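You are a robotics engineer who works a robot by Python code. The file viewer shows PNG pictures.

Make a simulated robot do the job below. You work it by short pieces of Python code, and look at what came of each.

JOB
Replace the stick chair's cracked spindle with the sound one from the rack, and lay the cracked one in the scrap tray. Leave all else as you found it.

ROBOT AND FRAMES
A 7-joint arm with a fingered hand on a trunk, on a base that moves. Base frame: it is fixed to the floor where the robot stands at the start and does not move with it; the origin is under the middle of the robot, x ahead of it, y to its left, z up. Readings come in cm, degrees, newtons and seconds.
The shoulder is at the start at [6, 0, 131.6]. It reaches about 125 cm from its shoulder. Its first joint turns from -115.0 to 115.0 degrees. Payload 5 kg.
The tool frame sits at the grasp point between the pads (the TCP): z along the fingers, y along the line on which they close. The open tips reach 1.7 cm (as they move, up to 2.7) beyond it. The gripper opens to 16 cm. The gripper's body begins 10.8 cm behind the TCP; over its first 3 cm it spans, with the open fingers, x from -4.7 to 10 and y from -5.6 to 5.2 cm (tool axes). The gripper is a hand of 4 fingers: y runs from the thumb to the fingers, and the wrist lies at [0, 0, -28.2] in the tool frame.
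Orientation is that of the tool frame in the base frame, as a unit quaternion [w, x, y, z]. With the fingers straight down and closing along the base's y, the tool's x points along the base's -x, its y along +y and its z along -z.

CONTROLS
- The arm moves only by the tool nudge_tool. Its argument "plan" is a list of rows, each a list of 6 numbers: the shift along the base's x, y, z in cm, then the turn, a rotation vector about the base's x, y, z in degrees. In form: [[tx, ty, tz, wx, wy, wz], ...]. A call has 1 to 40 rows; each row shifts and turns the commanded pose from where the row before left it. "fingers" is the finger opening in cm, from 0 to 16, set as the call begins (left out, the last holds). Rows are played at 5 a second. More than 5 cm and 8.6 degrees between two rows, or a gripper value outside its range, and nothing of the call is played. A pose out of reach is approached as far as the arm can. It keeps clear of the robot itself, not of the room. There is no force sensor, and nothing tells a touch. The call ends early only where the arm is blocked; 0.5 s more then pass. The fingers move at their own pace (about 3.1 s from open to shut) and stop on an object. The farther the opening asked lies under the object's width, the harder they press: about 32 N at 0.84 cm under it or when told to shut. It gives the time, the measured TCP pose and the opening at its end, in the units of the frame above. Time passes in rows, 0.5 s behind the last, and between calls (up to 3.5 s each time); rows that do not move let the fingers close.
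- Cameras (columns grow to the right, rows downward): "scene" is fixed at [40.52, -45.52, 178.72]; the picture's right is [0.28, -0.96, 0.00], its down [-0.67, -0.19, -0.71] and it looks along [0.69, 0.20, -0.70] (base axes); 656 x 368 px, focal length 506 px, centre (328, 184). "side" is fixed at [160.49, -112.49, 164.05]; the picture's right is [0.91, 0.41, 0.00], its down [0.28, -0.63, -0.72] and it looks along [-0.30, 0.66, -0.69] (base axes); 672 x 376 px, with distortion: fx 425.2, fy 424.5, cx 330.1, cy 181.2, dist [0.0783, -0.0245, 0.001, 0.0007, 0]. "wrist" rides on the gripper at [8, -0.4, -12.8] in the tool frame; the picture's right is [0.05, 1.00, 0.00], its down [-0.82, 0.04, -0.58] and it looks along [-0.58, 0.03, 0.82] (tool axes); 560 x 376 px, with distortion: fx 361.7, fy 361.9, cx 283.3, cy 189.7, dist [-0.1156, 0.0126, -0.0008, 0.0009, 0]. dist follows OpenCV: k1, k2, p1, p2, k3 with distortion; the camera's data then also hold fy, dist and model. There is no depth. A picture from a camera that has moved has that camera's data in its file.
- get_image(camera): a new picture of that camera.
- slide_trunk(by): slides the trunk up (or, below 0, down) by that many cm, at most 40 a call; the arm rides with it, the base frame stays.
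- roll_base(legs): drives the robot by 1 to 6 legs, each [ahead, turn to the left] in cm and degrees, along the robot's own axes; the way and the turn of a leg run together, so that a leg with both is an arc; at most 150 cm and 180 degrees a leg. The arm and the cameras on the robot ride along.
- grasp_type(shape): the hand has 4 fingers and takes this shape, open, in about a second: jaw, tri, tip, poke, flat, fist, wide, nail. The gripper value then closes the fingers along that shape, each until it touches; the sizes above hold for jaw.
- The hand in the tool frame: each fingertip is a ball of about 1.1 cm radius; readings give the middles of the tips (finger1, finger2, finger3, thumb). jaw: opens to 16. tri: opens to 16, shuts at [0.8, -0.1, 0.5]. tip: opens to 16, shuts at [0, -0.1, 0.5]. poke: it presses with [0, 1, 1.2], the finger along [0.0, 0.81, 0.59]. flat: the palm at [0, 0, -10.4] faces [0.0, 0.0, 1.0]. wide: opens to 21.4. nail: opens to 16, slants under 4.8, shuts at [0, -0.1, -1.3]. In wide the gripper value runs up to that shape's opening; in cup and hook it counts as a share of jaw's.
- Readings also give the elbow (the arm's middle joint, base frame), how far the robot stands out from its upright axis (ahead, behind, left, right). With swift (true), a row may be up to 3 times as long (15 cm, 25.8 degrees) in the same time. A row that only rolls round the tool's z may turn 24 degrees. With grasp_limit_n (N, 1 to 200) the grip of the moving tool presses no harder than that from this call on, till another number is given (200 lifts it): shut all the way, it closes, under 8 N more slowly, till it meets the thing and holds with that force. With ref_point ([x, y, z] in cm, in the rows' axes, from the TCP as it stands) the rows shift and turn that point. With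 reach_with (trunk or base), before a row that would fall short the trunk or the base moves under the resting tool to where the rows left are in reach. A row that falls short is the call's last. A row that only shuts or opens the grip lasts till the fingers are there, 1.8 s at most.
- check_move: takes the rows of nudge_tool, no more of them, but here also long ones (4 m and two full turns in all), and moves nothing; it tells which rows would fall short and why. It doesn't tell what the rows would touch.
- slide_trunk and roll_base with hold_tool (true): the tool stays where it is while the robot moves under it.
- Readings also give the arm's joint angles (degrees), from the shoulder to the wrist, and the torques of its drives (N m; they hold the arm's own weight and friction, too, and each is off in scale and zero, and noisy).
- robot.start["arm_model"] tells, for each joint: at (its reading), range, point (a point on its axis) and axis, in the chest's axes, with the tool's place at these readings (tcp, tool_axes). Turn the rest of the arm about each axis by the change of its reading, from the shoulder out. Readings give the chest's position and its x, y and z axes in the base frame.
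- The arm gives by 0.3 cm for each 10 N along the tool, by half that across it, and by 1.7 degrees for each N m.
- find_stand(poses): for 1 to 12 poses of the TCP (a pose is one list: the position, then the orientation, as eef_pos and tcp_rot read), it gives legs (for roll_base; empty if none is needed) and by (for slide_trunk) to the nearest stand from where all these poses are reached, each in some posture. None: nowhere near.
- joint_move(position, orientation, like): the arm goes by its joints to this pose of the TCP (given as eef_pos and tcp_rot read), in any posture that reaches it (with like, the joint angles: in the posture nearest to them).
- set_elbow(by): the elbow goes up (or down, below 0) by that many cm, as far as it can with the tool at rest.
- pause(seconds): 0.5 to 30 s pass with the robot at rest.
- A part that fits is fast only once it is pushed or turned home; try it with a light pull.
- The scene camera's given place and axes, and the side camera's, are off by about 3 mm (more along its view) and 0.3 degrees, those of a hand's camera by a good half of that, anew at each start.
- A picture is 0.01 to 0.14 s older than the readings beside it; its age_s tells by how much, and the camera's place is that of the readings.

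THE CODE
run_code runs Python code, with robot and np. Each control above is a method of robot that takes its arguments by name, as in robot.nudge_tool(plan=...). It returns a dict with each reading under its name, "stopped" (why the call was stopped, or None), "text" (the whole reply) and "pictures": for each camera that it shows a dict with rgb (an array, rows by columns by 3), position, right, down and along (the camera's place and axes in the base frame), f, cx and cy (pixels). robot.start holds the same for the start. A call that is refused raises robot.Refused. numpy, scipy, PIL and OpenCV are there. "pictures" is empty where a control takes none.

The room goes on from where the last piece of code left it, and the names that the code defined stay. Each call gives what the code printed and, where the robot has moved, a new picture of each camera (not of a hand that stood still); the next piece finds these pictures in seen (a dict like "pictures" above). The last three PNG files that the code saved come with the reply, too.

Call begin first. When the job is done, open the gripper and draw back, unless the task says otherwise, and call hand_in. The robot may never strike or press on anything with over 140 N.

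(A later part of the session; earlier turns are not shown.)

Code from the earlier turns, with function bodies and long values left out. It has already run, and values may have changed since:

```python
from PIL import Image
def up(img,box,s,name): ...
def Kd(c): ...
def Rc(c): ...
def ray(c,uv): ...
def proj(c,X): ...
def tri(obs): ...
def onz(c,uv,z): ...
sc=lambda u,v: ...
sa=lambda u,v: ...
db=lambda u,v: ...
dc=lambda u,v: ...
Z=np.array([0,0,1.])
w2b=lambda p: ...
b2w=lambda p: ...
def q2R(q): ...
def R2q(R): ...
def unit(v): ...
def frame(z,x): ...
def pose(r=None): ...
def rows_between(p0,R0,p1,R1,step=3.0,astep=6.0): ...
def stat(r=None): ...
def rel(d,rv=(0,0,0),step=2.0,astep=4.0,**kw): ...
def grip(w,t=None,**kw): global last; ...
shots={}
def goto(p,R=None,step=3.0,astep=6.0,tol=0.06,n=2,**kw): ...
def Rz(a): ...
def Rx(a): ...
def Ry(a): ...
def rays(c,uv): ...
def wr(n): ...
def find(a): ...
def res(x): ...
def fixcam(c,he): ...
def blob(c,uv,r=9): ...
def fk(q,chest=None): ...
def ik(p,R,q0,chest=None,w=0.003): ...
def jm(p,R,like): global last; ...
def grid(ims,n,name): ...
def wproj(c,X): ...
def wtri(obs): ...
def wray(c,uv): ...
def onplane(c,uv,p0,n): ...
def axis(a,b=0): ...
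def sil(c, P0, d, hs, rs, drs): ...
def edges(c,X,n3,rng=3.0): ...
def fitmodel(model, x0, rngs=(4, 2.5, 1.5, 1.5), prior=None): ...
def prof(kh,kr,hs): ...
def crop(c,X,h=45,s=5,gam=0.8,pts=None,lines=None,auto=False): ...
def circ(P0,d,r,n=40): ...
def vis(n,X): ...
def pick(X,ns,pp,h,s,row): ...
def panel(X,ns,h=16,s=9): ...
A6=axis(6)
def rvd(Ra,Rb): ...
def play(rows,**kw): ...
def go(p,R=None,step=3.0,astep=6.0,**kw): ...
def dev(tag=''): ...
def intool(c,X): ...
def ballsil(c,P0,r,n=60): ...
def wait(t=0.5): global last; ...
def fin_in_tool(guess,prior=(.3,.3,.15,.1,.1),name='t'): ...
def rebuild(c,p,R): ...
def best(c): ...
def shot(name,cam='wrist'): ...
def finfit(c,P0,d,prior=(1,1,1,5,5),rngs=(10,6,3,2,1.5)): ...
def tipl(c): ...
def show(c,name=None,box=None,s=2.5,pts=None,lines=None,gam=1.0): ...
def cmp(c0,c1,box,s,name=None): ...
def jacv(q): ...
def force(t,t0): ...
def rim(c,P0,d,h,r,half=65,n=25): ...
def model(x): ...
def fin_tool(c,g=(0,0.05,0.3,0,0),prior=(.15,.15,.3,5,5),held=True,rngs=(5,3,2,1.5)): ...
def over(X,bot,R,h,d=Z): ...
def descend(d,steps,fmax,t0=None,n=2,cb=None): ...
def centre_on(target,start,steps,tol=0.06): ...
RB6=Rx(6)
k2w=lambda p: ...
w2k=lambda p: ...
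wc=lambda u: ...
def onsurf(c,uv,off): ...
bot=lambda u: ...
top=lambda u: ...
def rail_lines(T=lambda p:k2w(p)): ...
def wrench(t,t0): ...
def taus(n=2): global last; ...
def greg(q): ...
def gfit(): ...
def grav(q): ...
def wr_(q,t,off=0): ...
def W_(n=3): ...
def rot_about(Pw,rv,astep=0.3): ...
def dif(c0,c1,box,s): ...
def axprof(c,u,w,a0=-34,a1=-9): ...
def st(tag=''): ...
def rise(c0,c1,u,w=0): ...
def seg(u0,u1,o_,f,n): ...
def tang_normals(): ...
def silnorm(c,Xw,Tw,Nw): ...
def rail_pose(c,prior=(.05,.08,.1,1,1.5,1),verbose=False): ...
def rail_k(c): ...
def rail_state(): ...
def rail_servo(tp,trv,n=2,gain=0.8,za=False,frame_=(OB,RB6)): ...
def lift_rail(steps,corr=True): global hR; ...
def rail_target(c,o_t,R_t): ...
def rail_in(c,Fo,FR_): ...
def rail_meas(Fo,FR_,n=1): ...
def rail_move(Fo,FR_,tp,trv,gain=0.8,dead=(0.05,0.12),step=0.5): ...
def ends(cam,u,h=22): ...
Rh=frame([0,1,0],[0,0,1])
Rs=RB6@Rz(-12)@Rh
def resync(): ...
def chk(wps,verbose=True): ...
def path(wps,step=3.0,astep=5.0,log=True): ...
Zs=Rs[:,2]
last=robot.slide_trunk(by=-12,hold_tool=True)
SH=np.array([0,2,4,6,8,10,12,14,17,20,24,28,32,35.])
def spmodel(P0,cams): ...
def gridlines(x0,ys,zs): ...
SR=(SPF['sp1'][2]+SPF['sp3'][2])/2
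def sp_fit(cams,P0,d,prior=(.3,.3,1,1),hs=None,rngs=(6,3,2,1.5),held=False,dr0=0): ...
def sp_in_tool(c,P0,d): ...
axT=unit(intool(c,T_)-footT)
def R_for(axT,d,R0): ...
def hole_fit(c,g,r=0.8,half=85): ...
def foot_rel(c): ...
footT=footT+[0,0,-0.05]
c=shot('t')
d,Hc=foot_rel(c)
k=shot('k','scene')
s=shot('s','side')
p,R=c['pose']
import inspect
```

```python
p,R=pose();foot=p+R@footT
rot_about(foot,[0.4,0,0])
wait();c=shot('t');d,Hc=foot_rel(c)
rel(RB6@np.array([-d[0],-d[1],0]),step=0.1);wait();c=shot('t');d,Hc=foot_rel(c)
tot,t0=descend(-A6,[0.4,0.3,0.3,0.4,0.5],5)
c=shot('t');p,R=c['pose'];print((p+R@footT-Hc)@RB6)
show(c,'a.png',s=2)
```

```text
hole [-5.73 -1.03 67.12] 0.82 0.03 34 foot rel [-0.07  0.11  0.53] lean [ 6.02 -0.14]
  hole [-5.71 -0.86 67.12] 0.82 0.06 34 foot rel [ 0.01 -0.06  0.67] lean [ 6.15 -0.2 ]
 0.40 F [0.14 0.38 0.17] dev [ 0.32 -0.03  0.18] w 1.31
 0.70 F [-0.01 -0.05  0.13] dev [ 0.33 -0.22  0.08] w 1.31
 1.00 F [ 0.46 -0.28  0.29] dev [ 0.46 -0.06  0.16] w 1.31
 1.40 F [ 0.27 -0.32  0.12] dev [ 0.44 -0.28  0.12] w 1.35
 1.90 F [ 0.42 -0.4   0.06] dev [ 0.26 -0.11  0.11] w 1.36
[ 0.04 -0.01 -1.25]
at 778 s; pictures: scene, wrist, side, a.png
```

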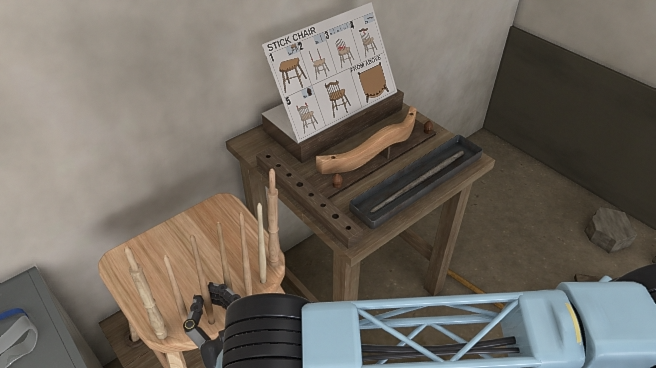

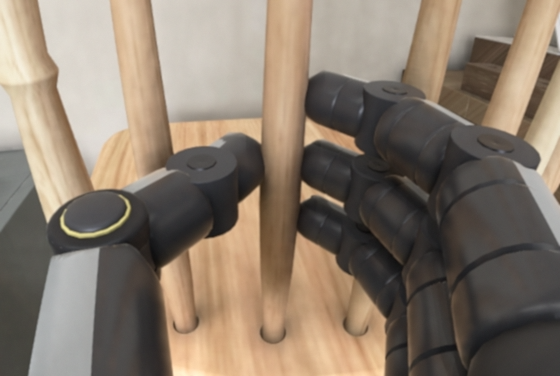

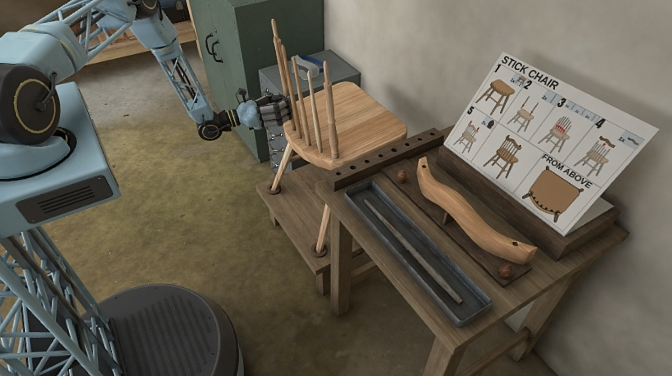

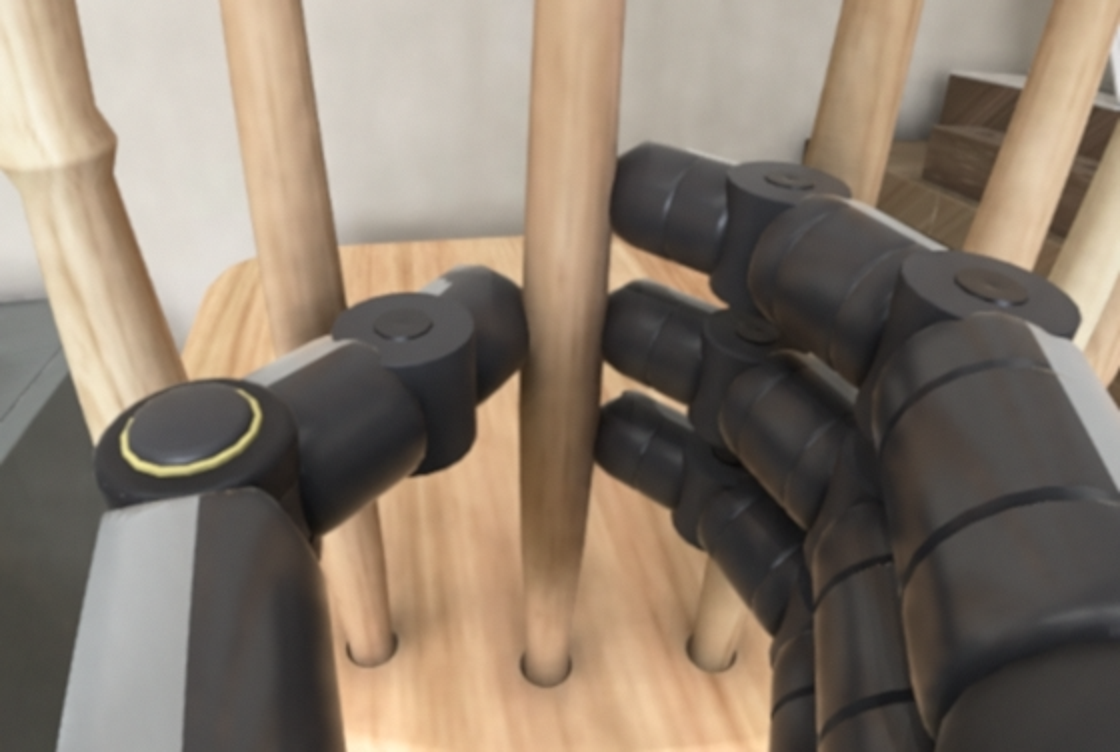

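```python
tot,t0=descend(-A6,[0.5,0.4,0.3,0.3,0.2,0.2,0.2,0.2,0.2,0.2,0.2],7,t0=t0,cb=lambda:print('     foot',(pose()[0]+pose()[1]@footT-Hc)@RB6))
c=shot('t');show(c,'a.png',s=2)
```

```text
0.50 F [ 0.59 -0.22  0.16] dev [ 0.42 -0.05  0.2 ] w 1.36
     foot [ 0.22 -0.   -1.7 ]
 0.90 F [ 0.76  0.01 -0.03] dev [ 0.43 -0.18  0.12] w 1.36
     foot [ 0.22 -0.13 -2.16]
 1.20 F [ 0.31  0.06 -3.34] dev [ 0.34 -0.1   0.29] w 1.36
     foot [ 0.14 -0.04 -2.31]
 1.50 F [ 0.41 -0.81 -3.45] dev [ 0.36 -0.03  0.25] w 1.36
     foot [ 0.16  0.02 -2.66]
 1.70 F [ 0.56 -0.39 -4.85] dev [ 0.33 -0.18  0.28] w 1.36
     foot [ 0.12 -0.07 -2.81]
 1.90 F [ 0.85 -1.53 -2.31] dev [ 0.42 -0.07  0.22] w 1.33
     foot [ 0.2  -0.01 -3.07]
 2.10 F [ 1.   -0.09 -7.16] dev [ 0.43 -0.07  0.36] w 1.33
     foot [ 0.2   0.03 -3.13]
at 791 s; pictures: scene, wrist, side, a.png
```

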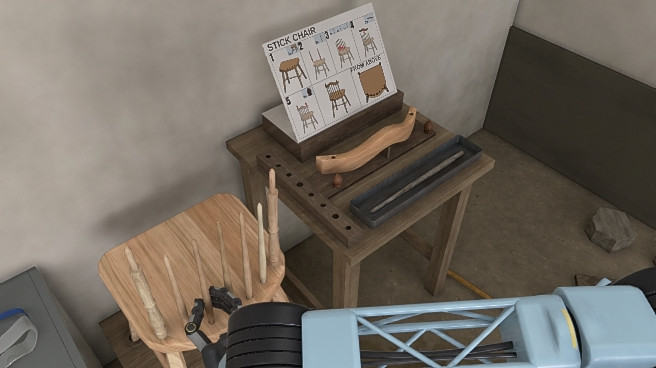

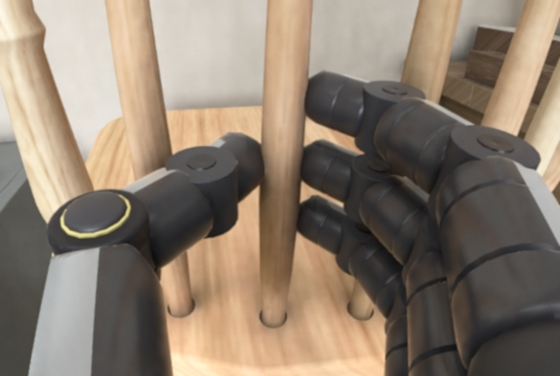

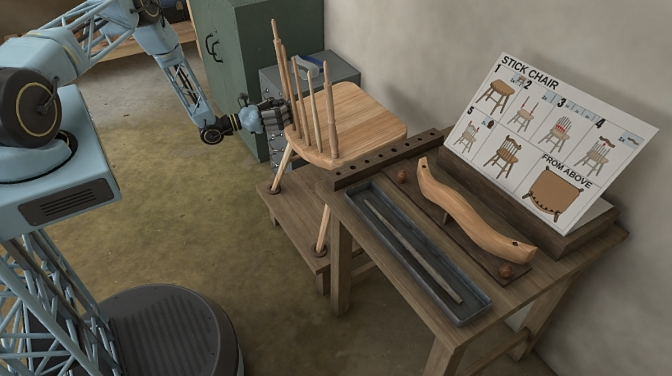

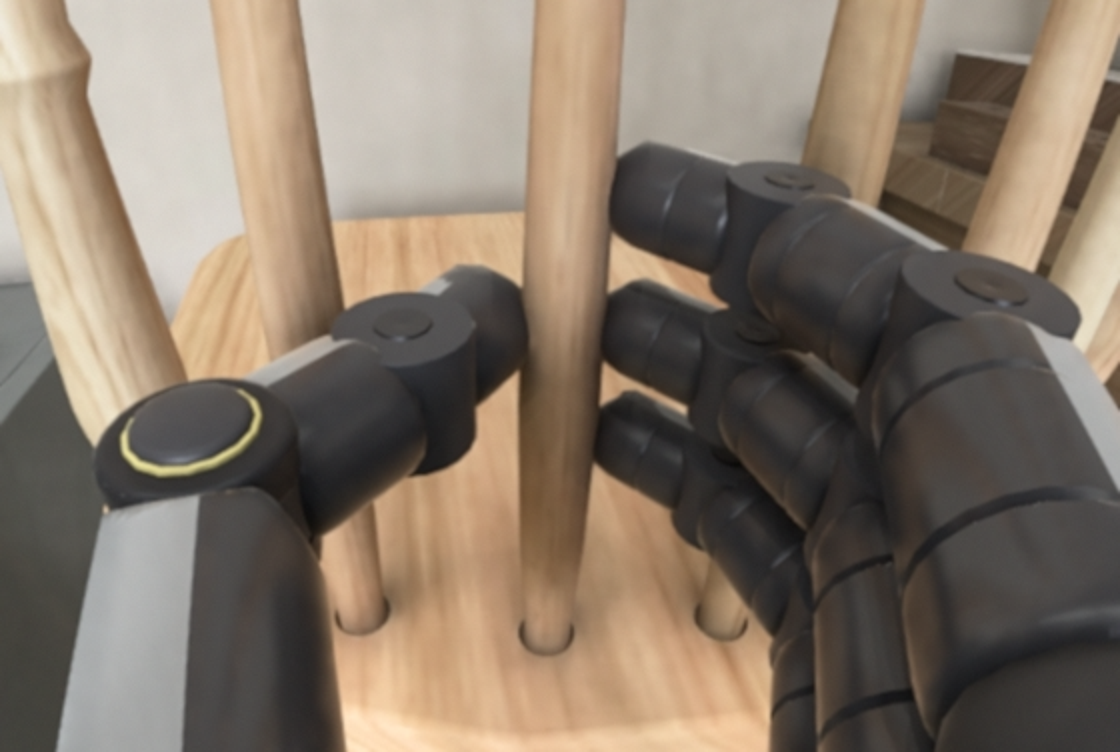

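```python
tot,t0=descend(-A6,[0.12]*6,15,t0=t0,cb=lambda:print('     foot',(pose()[0]+pose()[1]@footT-Hc)@RB6))
c2=shot('t');
print(shots['sp2_closed']['pose'][0], c2['pose'][0])
a=show(shots['sp2_closed'],None,(140,200,420,376),3);b=show(c2,None,(140,200,420,376),3)
Image.fromarray(np.hstack([a,b])).save('a.png')
```

```text
0.12 F [ 1.12 -0.77 -5.17] dev [ 0.41 -0.11  0.38] w 1.33
     foot [ 0.18 -0.05 -3.23]
 0.24 F [  0.62   1.   -10.24] dev [ 0.38 -0.09  0.46] w 1.33
     foot [ 0.17  0.04 -3.27]
 0.36 F [  1.03   1.09 -14.38] dev [ 0.43 -0.04  0.55] w 1.33
     foot [ 0.2   0.11 -3.31]
 0.48 F [  0.97   1.8  -17.6 ] dev [ 0.44 -0.05  0.67] w 1.33
     foot [ 0.2   0.12 -3.31]
[-5.69 -2.59 76.98] [-5.49 -2.45 77.62]
at 797 s; pictures: scene, wrist, side, a.png
```

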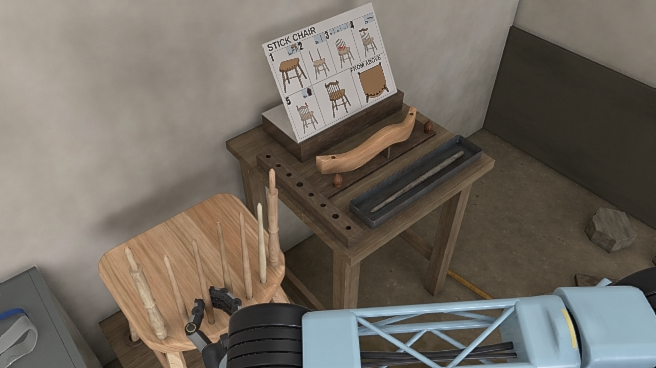

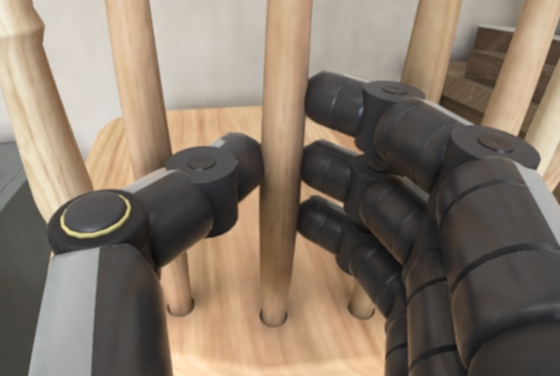

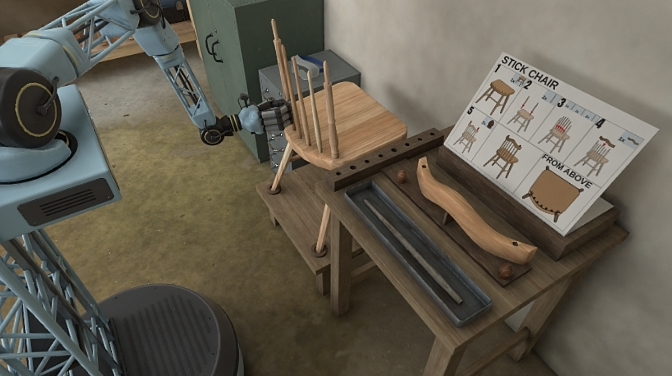

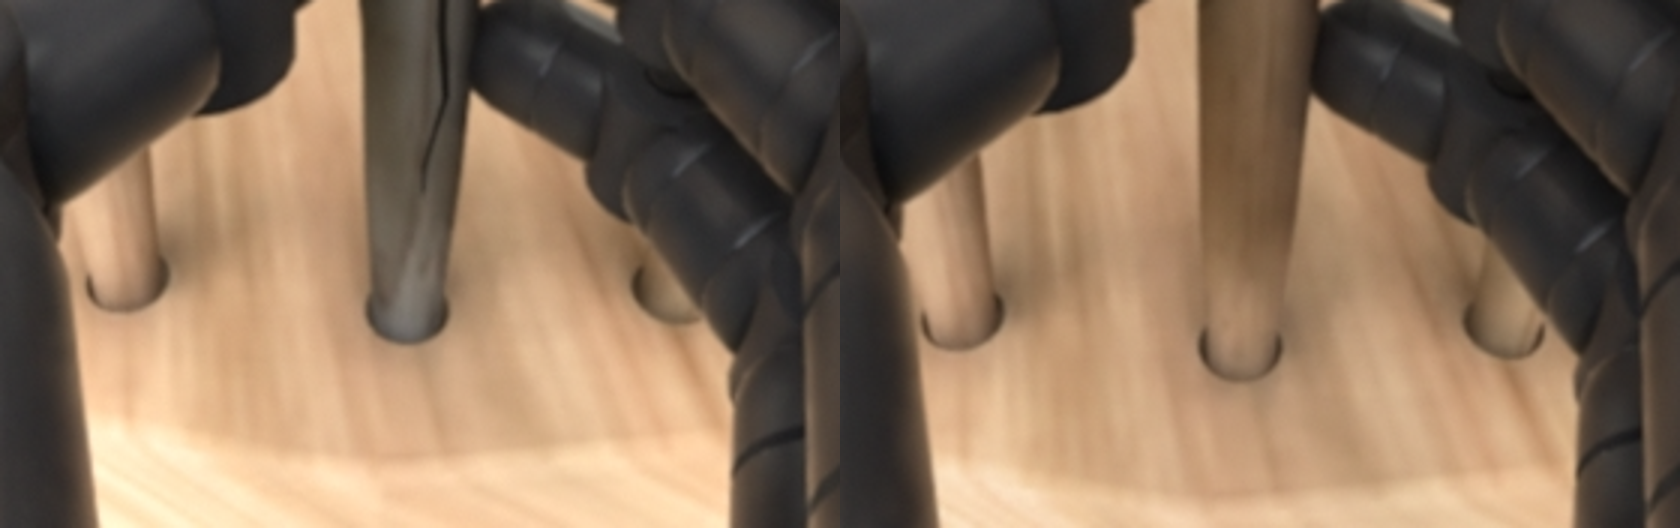

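```python
rel(A6*0.45,step=0.15);print(force(taus(2),t0))
kA=shot('k_new_held','scene')
grip(2.0,0.5);grip(2.9,1.0);print(last['width'],last['fingertips'])
c=shot('t');show(c,'a.png',s=2)
```

```text
[ 1.16 -1.58 -2.24]
2.78 [[3.02, 2.5, 0.6], [0.0, 2.47, 0.59], [-3.02, 2.52, 0.61], [-0.03, -2.76, 0.39]]
at 803 s; pictures: scene, wrist, side, a.png
```

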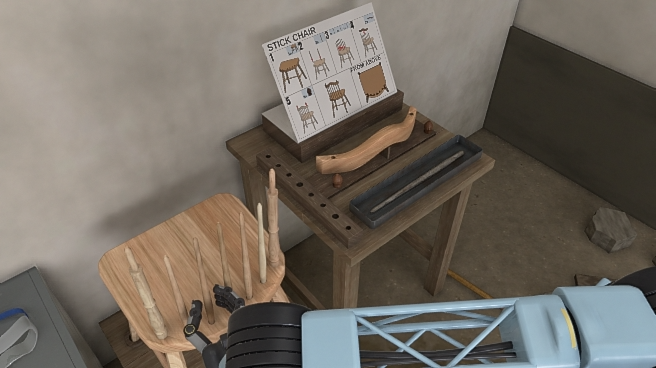

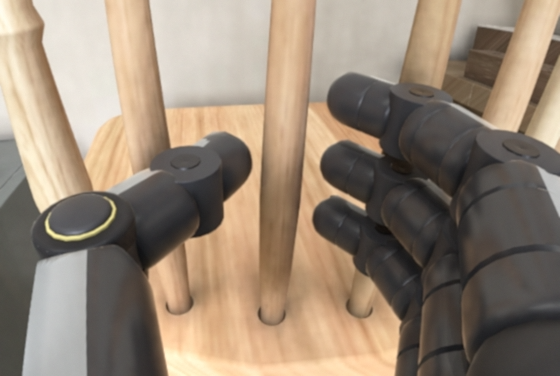

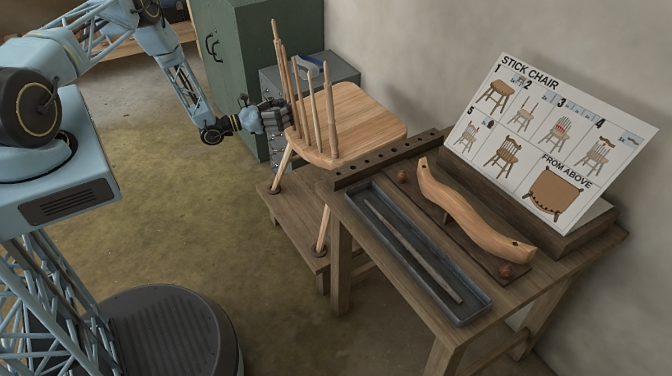

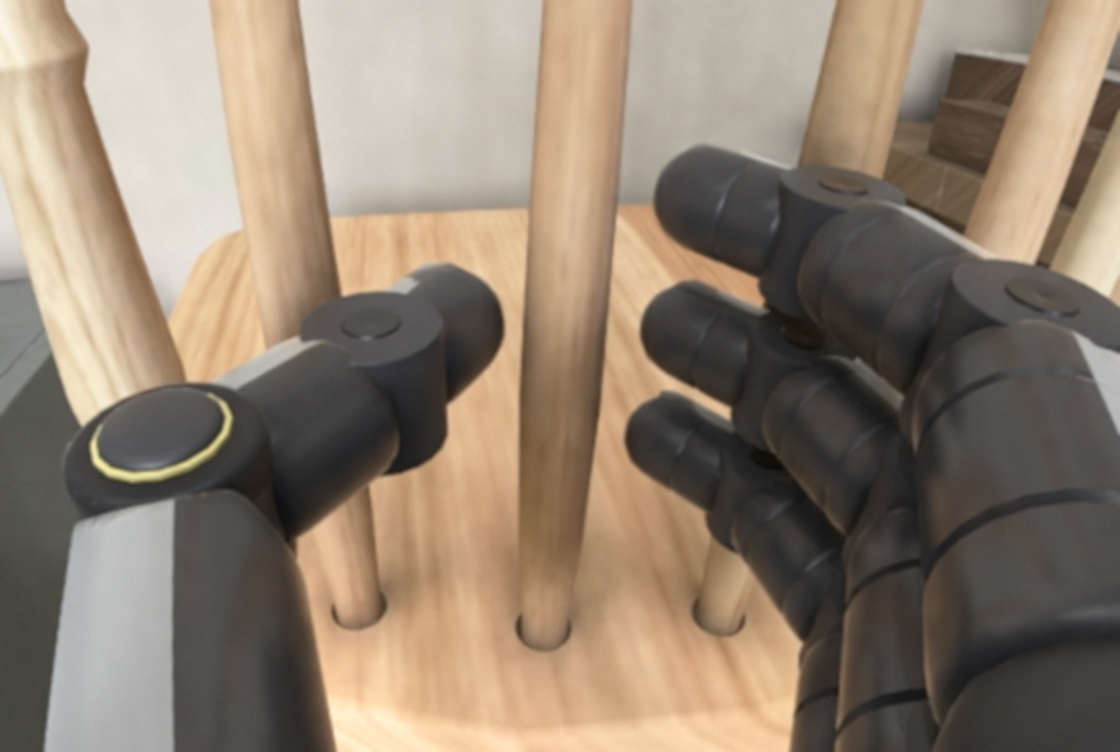

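```python
rel(-Zs*5,step=0.7);rel(-Zs*9,step=1.5);wait();stat()
kN=shot('kN','scene');sN=shot('sN','side');cN=shot('cN')
k3=shots['k3'];s3=shots['s3']
cmp(k3,kN,(110,155,300,345),3.2,'a.png');cmp(s3,sN,(255,10,355,170),4,'b.png');
```

```text
t 807.4 p [ -8.39 -16.12  76.3 ] x [0.0, -0.113, 0.994] z [0.211, 0.971, 0.11] w 2.84 stop None
   q [-60.5, 87.0, -4.6, 97.1, 72.5, -93.2, 96.7] tau [3.56, -37.41, -5.02, -2.28, -0.15, -2.69, 0.26] elb [-15.35 -47.4  119.56] chest z 121.07
at 807 s; pictures: scene, wrist, side, a.png, b.png
```

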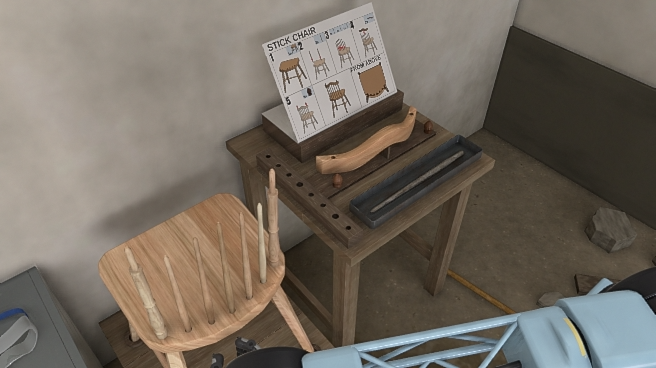

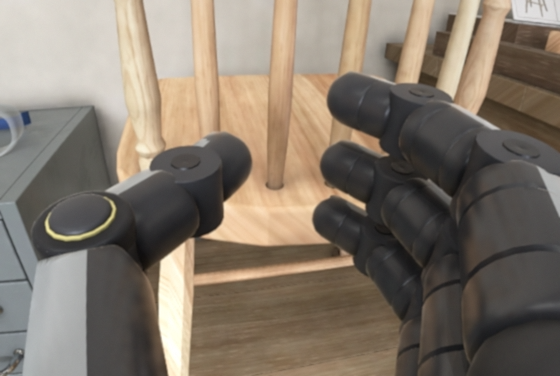

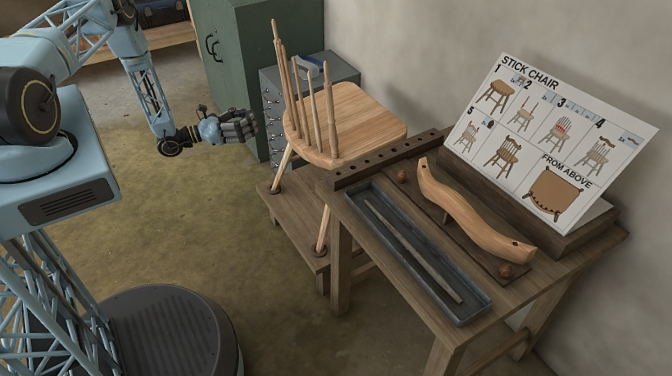

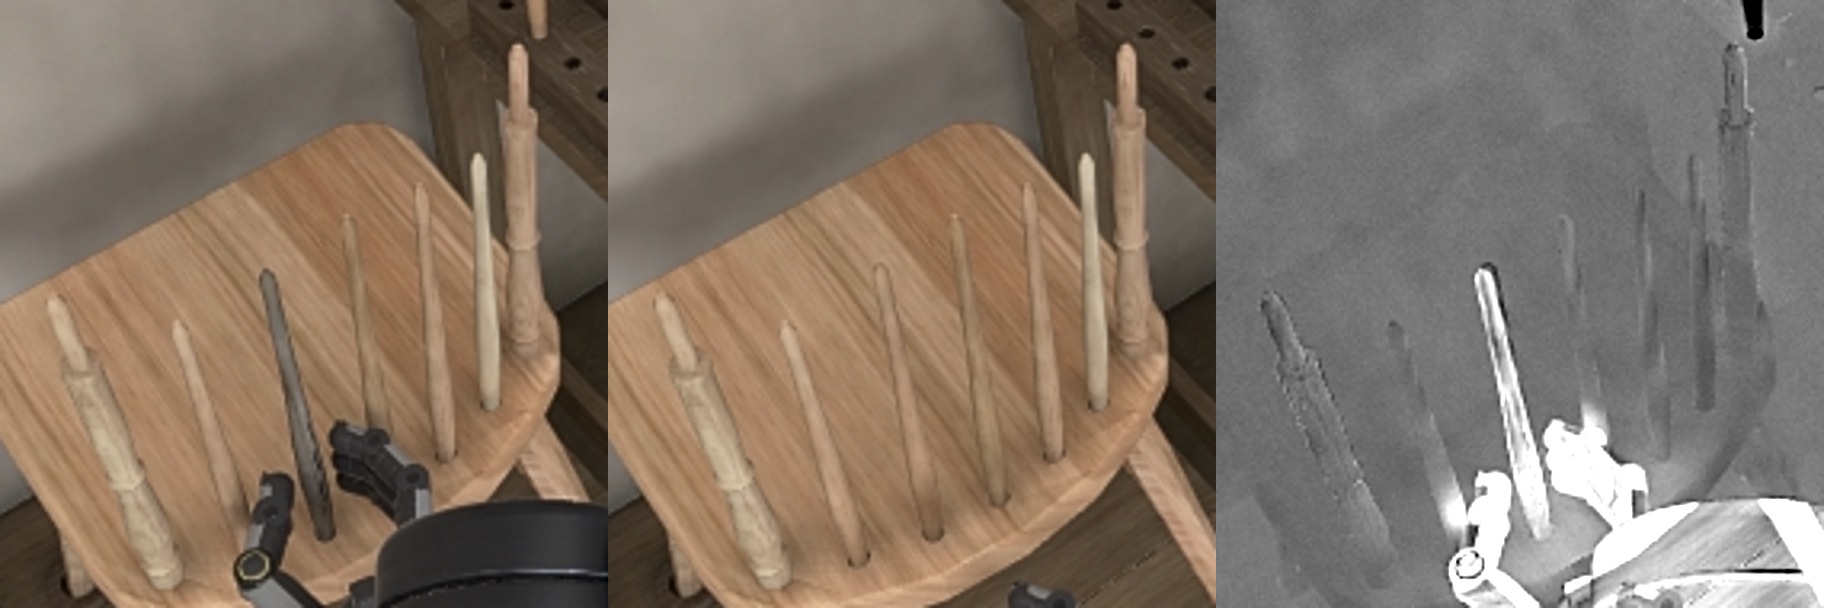

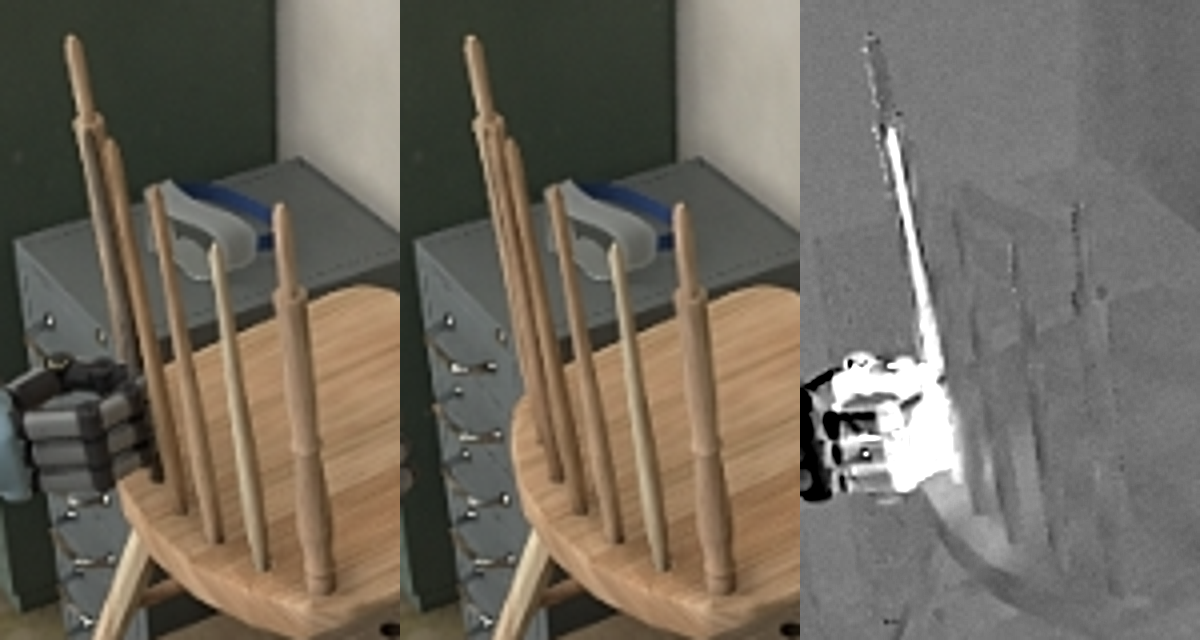

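```python
print(SH,SR)
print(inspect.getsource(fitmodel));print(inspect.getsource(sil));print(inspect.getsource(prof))
print([ (u,round(float(wc(u)),2),round(float(bot(u)),2) if callable(bot) else None) for u in (-16.5,-11,-5.5,0,5.5,11,16.5)])
show(shots['card'],'a.png',s=3);
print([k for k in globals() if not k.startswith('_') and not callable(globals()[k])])
```

```text
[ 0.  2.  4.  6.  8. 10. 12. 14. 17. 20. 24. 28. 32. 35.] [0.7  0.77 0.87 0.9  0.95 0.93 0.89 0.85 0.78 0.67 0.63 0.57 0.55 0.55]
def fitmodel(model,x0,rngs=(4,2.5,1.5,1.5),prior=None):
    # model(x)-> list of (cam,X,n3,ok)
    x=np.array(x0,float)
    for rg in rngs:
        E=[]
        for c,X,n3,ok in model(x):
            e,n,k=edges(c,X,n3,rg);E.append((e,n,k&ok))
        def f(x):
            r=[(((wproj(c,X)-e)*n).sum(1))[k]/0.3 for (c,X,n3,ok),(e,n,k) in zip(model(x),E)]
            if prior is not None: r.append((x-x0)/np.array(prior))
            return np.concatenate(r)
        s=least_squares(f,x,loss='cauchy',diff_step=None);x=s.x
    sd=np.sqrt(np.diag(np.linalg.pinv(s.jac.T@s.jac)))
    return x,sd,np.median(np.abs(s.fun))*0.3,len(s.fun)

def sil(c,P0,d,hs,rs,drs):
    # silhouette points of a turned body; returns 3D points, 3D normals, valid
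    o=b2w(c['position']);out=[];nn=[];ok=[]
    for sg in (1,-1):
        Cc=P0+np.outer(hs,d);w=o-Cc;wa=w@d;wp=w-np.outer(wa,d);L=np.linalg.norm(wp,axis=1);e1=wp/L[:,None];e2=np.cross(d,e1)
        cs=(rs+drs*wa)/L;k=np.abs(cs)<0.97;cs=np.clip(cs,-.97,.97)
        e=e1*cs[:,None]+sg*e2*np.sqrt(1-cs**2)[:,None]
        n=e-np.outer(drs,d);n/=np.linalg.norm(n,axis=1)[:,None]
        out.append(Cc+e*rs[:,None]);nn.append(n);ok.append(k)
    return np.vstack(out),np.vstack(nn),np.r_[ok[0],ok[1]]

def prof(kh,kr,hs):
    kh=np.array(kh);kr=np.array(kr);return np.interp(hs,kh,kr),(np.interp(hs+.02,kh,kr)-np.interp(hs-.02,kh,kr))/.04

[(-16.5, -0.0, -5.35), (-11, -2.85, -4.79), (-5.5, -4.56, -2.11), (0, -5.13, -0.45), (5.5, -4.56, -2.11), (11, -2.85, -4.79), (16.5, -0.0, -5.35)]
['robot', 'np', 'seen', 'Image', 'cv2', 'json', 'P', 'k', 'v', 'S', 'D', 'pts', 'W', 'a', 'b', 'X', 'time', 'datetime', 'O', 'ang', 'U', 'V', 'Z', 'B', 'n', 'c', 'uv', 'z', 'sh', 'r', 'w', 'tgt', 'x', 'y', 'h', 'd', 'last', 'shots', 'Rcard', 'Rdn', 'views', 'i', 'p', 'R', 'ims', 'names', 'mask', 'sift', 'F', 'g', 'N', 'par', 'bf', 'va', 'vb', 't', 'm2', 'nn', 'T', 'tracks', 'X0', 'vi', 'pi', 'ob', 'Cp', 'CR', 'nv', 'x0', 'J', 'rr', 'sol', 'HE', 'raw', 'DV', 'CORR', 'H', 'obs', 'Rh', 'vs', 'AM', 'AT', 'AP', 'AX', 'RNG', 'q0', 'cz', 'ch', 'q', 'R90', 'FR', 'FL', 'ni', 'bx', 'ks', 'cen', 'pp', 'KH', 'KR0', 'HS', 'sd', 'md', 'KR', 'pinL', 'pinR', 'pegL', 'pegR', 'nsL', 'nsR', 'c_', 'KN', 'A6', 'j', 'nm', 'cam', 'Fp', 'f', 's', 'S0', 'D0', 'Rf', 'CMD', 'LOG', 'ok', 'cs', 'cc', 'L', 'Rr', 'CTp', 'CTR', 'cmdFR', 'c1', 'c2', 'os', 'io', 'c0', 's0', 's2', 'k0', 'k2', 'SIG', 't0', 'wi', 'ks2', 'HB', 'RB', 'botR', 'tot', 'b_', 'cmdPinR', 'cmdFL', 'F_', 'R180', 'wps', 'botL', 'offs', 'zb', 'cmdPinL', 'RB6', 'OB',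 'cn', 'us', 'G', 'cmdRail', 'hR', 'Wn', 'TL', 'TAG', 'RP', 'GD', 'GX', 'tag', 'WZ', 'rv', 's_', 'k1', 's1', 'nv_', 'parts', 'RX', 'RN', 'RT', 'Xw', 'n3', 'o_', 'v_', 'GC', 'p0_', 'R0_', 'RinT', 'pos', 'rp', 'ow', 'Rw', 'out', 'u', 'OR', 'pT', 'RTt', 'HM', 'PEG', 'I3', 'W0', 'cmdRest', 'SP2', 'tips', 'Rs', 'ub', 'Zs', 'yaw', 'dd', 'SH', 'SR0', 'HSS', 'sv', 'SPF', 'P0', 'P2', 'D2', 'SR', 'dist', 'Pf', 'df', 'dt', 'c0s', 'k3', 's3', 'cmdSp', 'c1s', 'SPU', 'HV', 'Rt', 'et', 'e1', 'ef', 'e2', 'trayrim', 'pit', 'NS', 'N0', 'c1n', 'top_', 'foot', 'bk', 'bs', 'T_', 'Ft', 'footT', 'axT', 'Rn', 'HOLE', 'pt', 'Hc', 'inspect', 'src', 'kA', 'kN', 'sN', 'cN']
at 807 s; pictures: a.png
```

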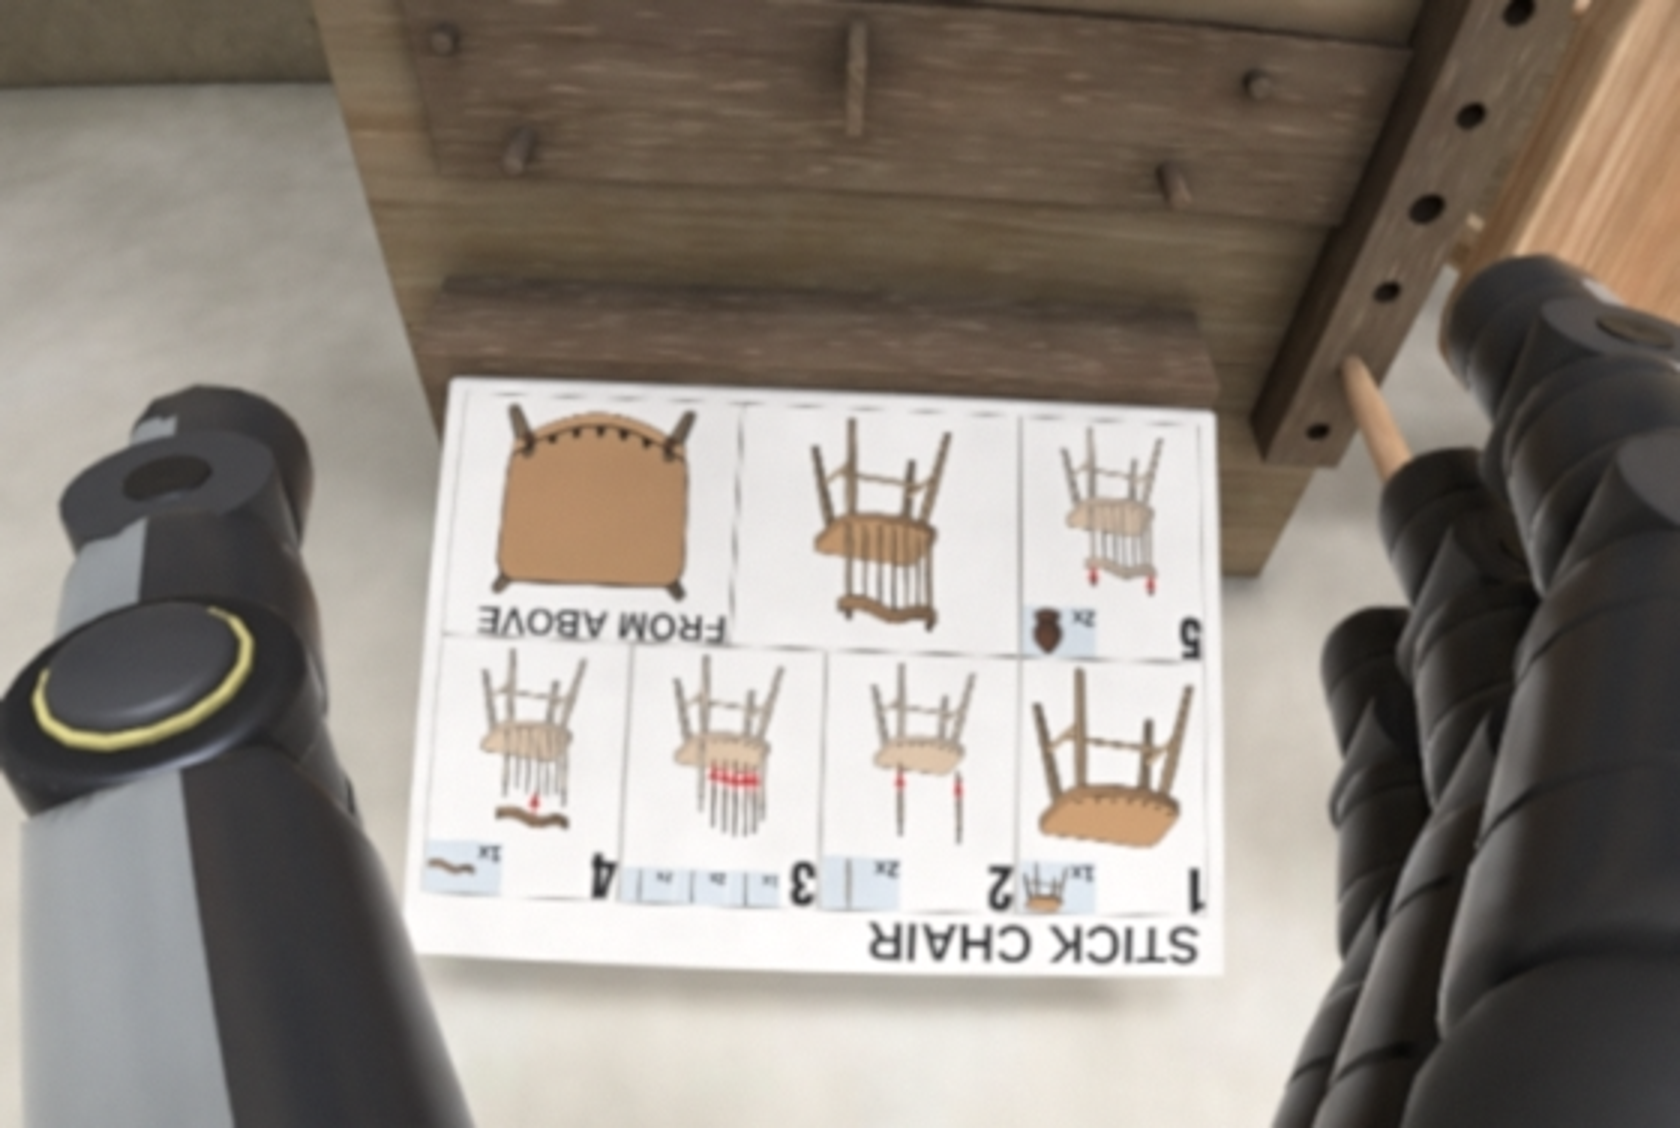

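```python
wps=[([-8.5,-21,80],Rs),([-7,-22,106],Rz(-8)@Rh)]
print(chk(wps+[([8,-22,106],Rz(-3)@Rh)]))
path(wps,log=False);wait();stat();tA=shot('tipsA')
path([([8,-22,106],Rz(-3)@Rh)],log=False);wait();stat();tB=shot('tipsB')
TIPS0=[k2w([u,wc(u),a]) for u,a in zip((-16.5,-11,-5.5,0,5.5,11,16.5),(1.7,-2.3,0.4,2.0,0.4,-2.3,1.7))]
show(tA,'a.png',s=2.5,pts=TIPS0);show(tB,'b.png',s=2.5,pts=TIPS0);
```

```text
would fall short: row 6 (row 6: joint 4 at its end (1 is at the shoulder); short by 2.6 cm and 1.0 degrees; the last pose is in reach with the trunk moved by 5.0 cm; with reach_with the robot looks for a place from which the rows are in reach)
False
every row is in reach
t 811.3 p [ -6.51 -22.18 106.29] x [-0.002, 0.003, 1.0] z [0.138, 0.99, -0.002] w 2.84 stop None
   q [-62.2, 47.4, -2.3, 132.0, 68.5, -88.1, 89.9] tau [3.4, -30.56, -2.99, -4.04, -0.31, -2.75, 0.24] elb [ -6.79 -53.38 152.34] chest z 121.75
would fall short: row 2 (row 2: joint 4 at its end (1 is at the shoulder); short by 2.3 cm and 1.0 degrees; the last pose is in reach with the trunk moved by 5.0 cm; with reach_with the robot looks for a place from which the rows are in reach)
Traceback (most recent call last):
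  File "code91", line 4, in <module>
    path([([8,-22,106],Rz(-3)@Rh)],log=False);wait();stat();tB=shot('tipsB')
    ~~~~^^^^^^^^^^^^^^^^^^^^^^^^^^^^^^^^^^^^^
  File "code64", line 10, in path
    assert chk(wps)
           ~~~^^^^^
AssertionError
at 811 s; pictures: scene, wrist, side
```

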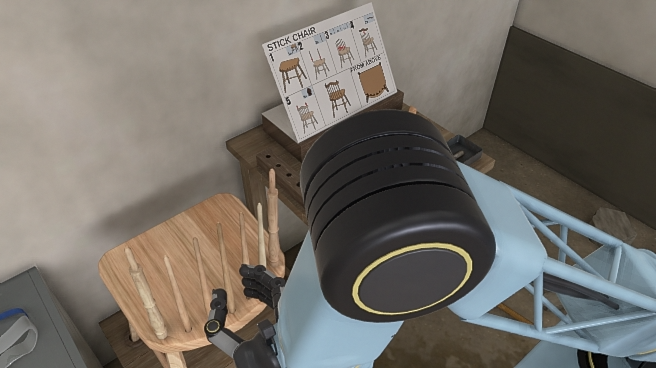

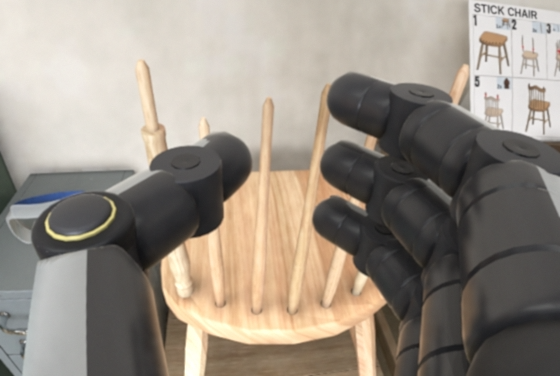

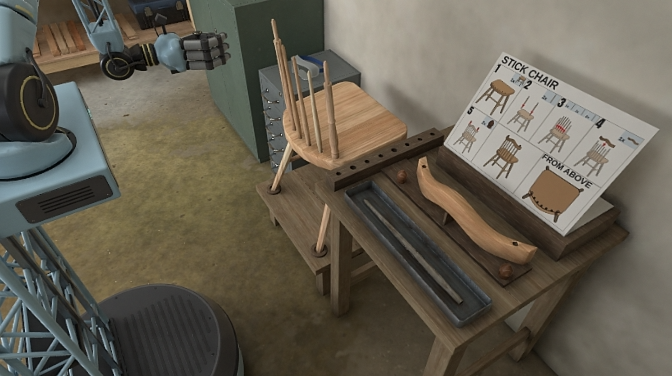

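```python
grip(16,2.8);tA=shot('tipsA')
last=robot.slide_trunk(by=9,hold_tool=True);wait();stat();resync()
go([-6.5,-22.2,106.3],Rz(-8)@Rh)
w1=[([6,-22,106],Rz(-3)@Rh)]
if chk(w1):
    path(w1,log=False);wait();stat();tB=shot('tipsB')
    TIPS0=[k2w([u,wc(u),a]) for u,a in zip((-16.5,-11,-5.5,0,5.5,11,16.5),(1.7,-2.3,0.4,2.0,0.4,-2.3,1.7))]
    show(tA,'a.png',s=2.5,pts=TIPS0);show(tB,'b.png',s=2.5,pts=TIPS0);
```

```text
t 819.3 p [ -6.5  -22.16 106.29] x [-0.002, 0.003, 1.0] z [0.141, 0.99, -0.002] w 15.96 stop None
   q [-62.0, 59.0, -2.0, 127.0, 68.8, -90.5, 96.1] tau [3.17, -33.89, -3.05, -1.91, -0.14, -2.58, 0.22] elb [-11.48 -51.   152.62] chest z 130.52
every row is in reach
every row is in reach
t 822.3 p [  5.96 -21.81 105.91] x [0.004, 0.001, 1.0] z [0.054, 0.999, -0.001] w 15.96 stop None
   q [-56.9, 62.7, -9.0, 140.5, 55.3, -96.4, 113.6] tau [3.37, -31.11, -4.85, 2.74, 0.35, -2.33, 0.23] elb [-10.19 -46.41 149.79] chest z 130.57
at 822 s; pictures: scene, wrist, side, a.png, b.png
```

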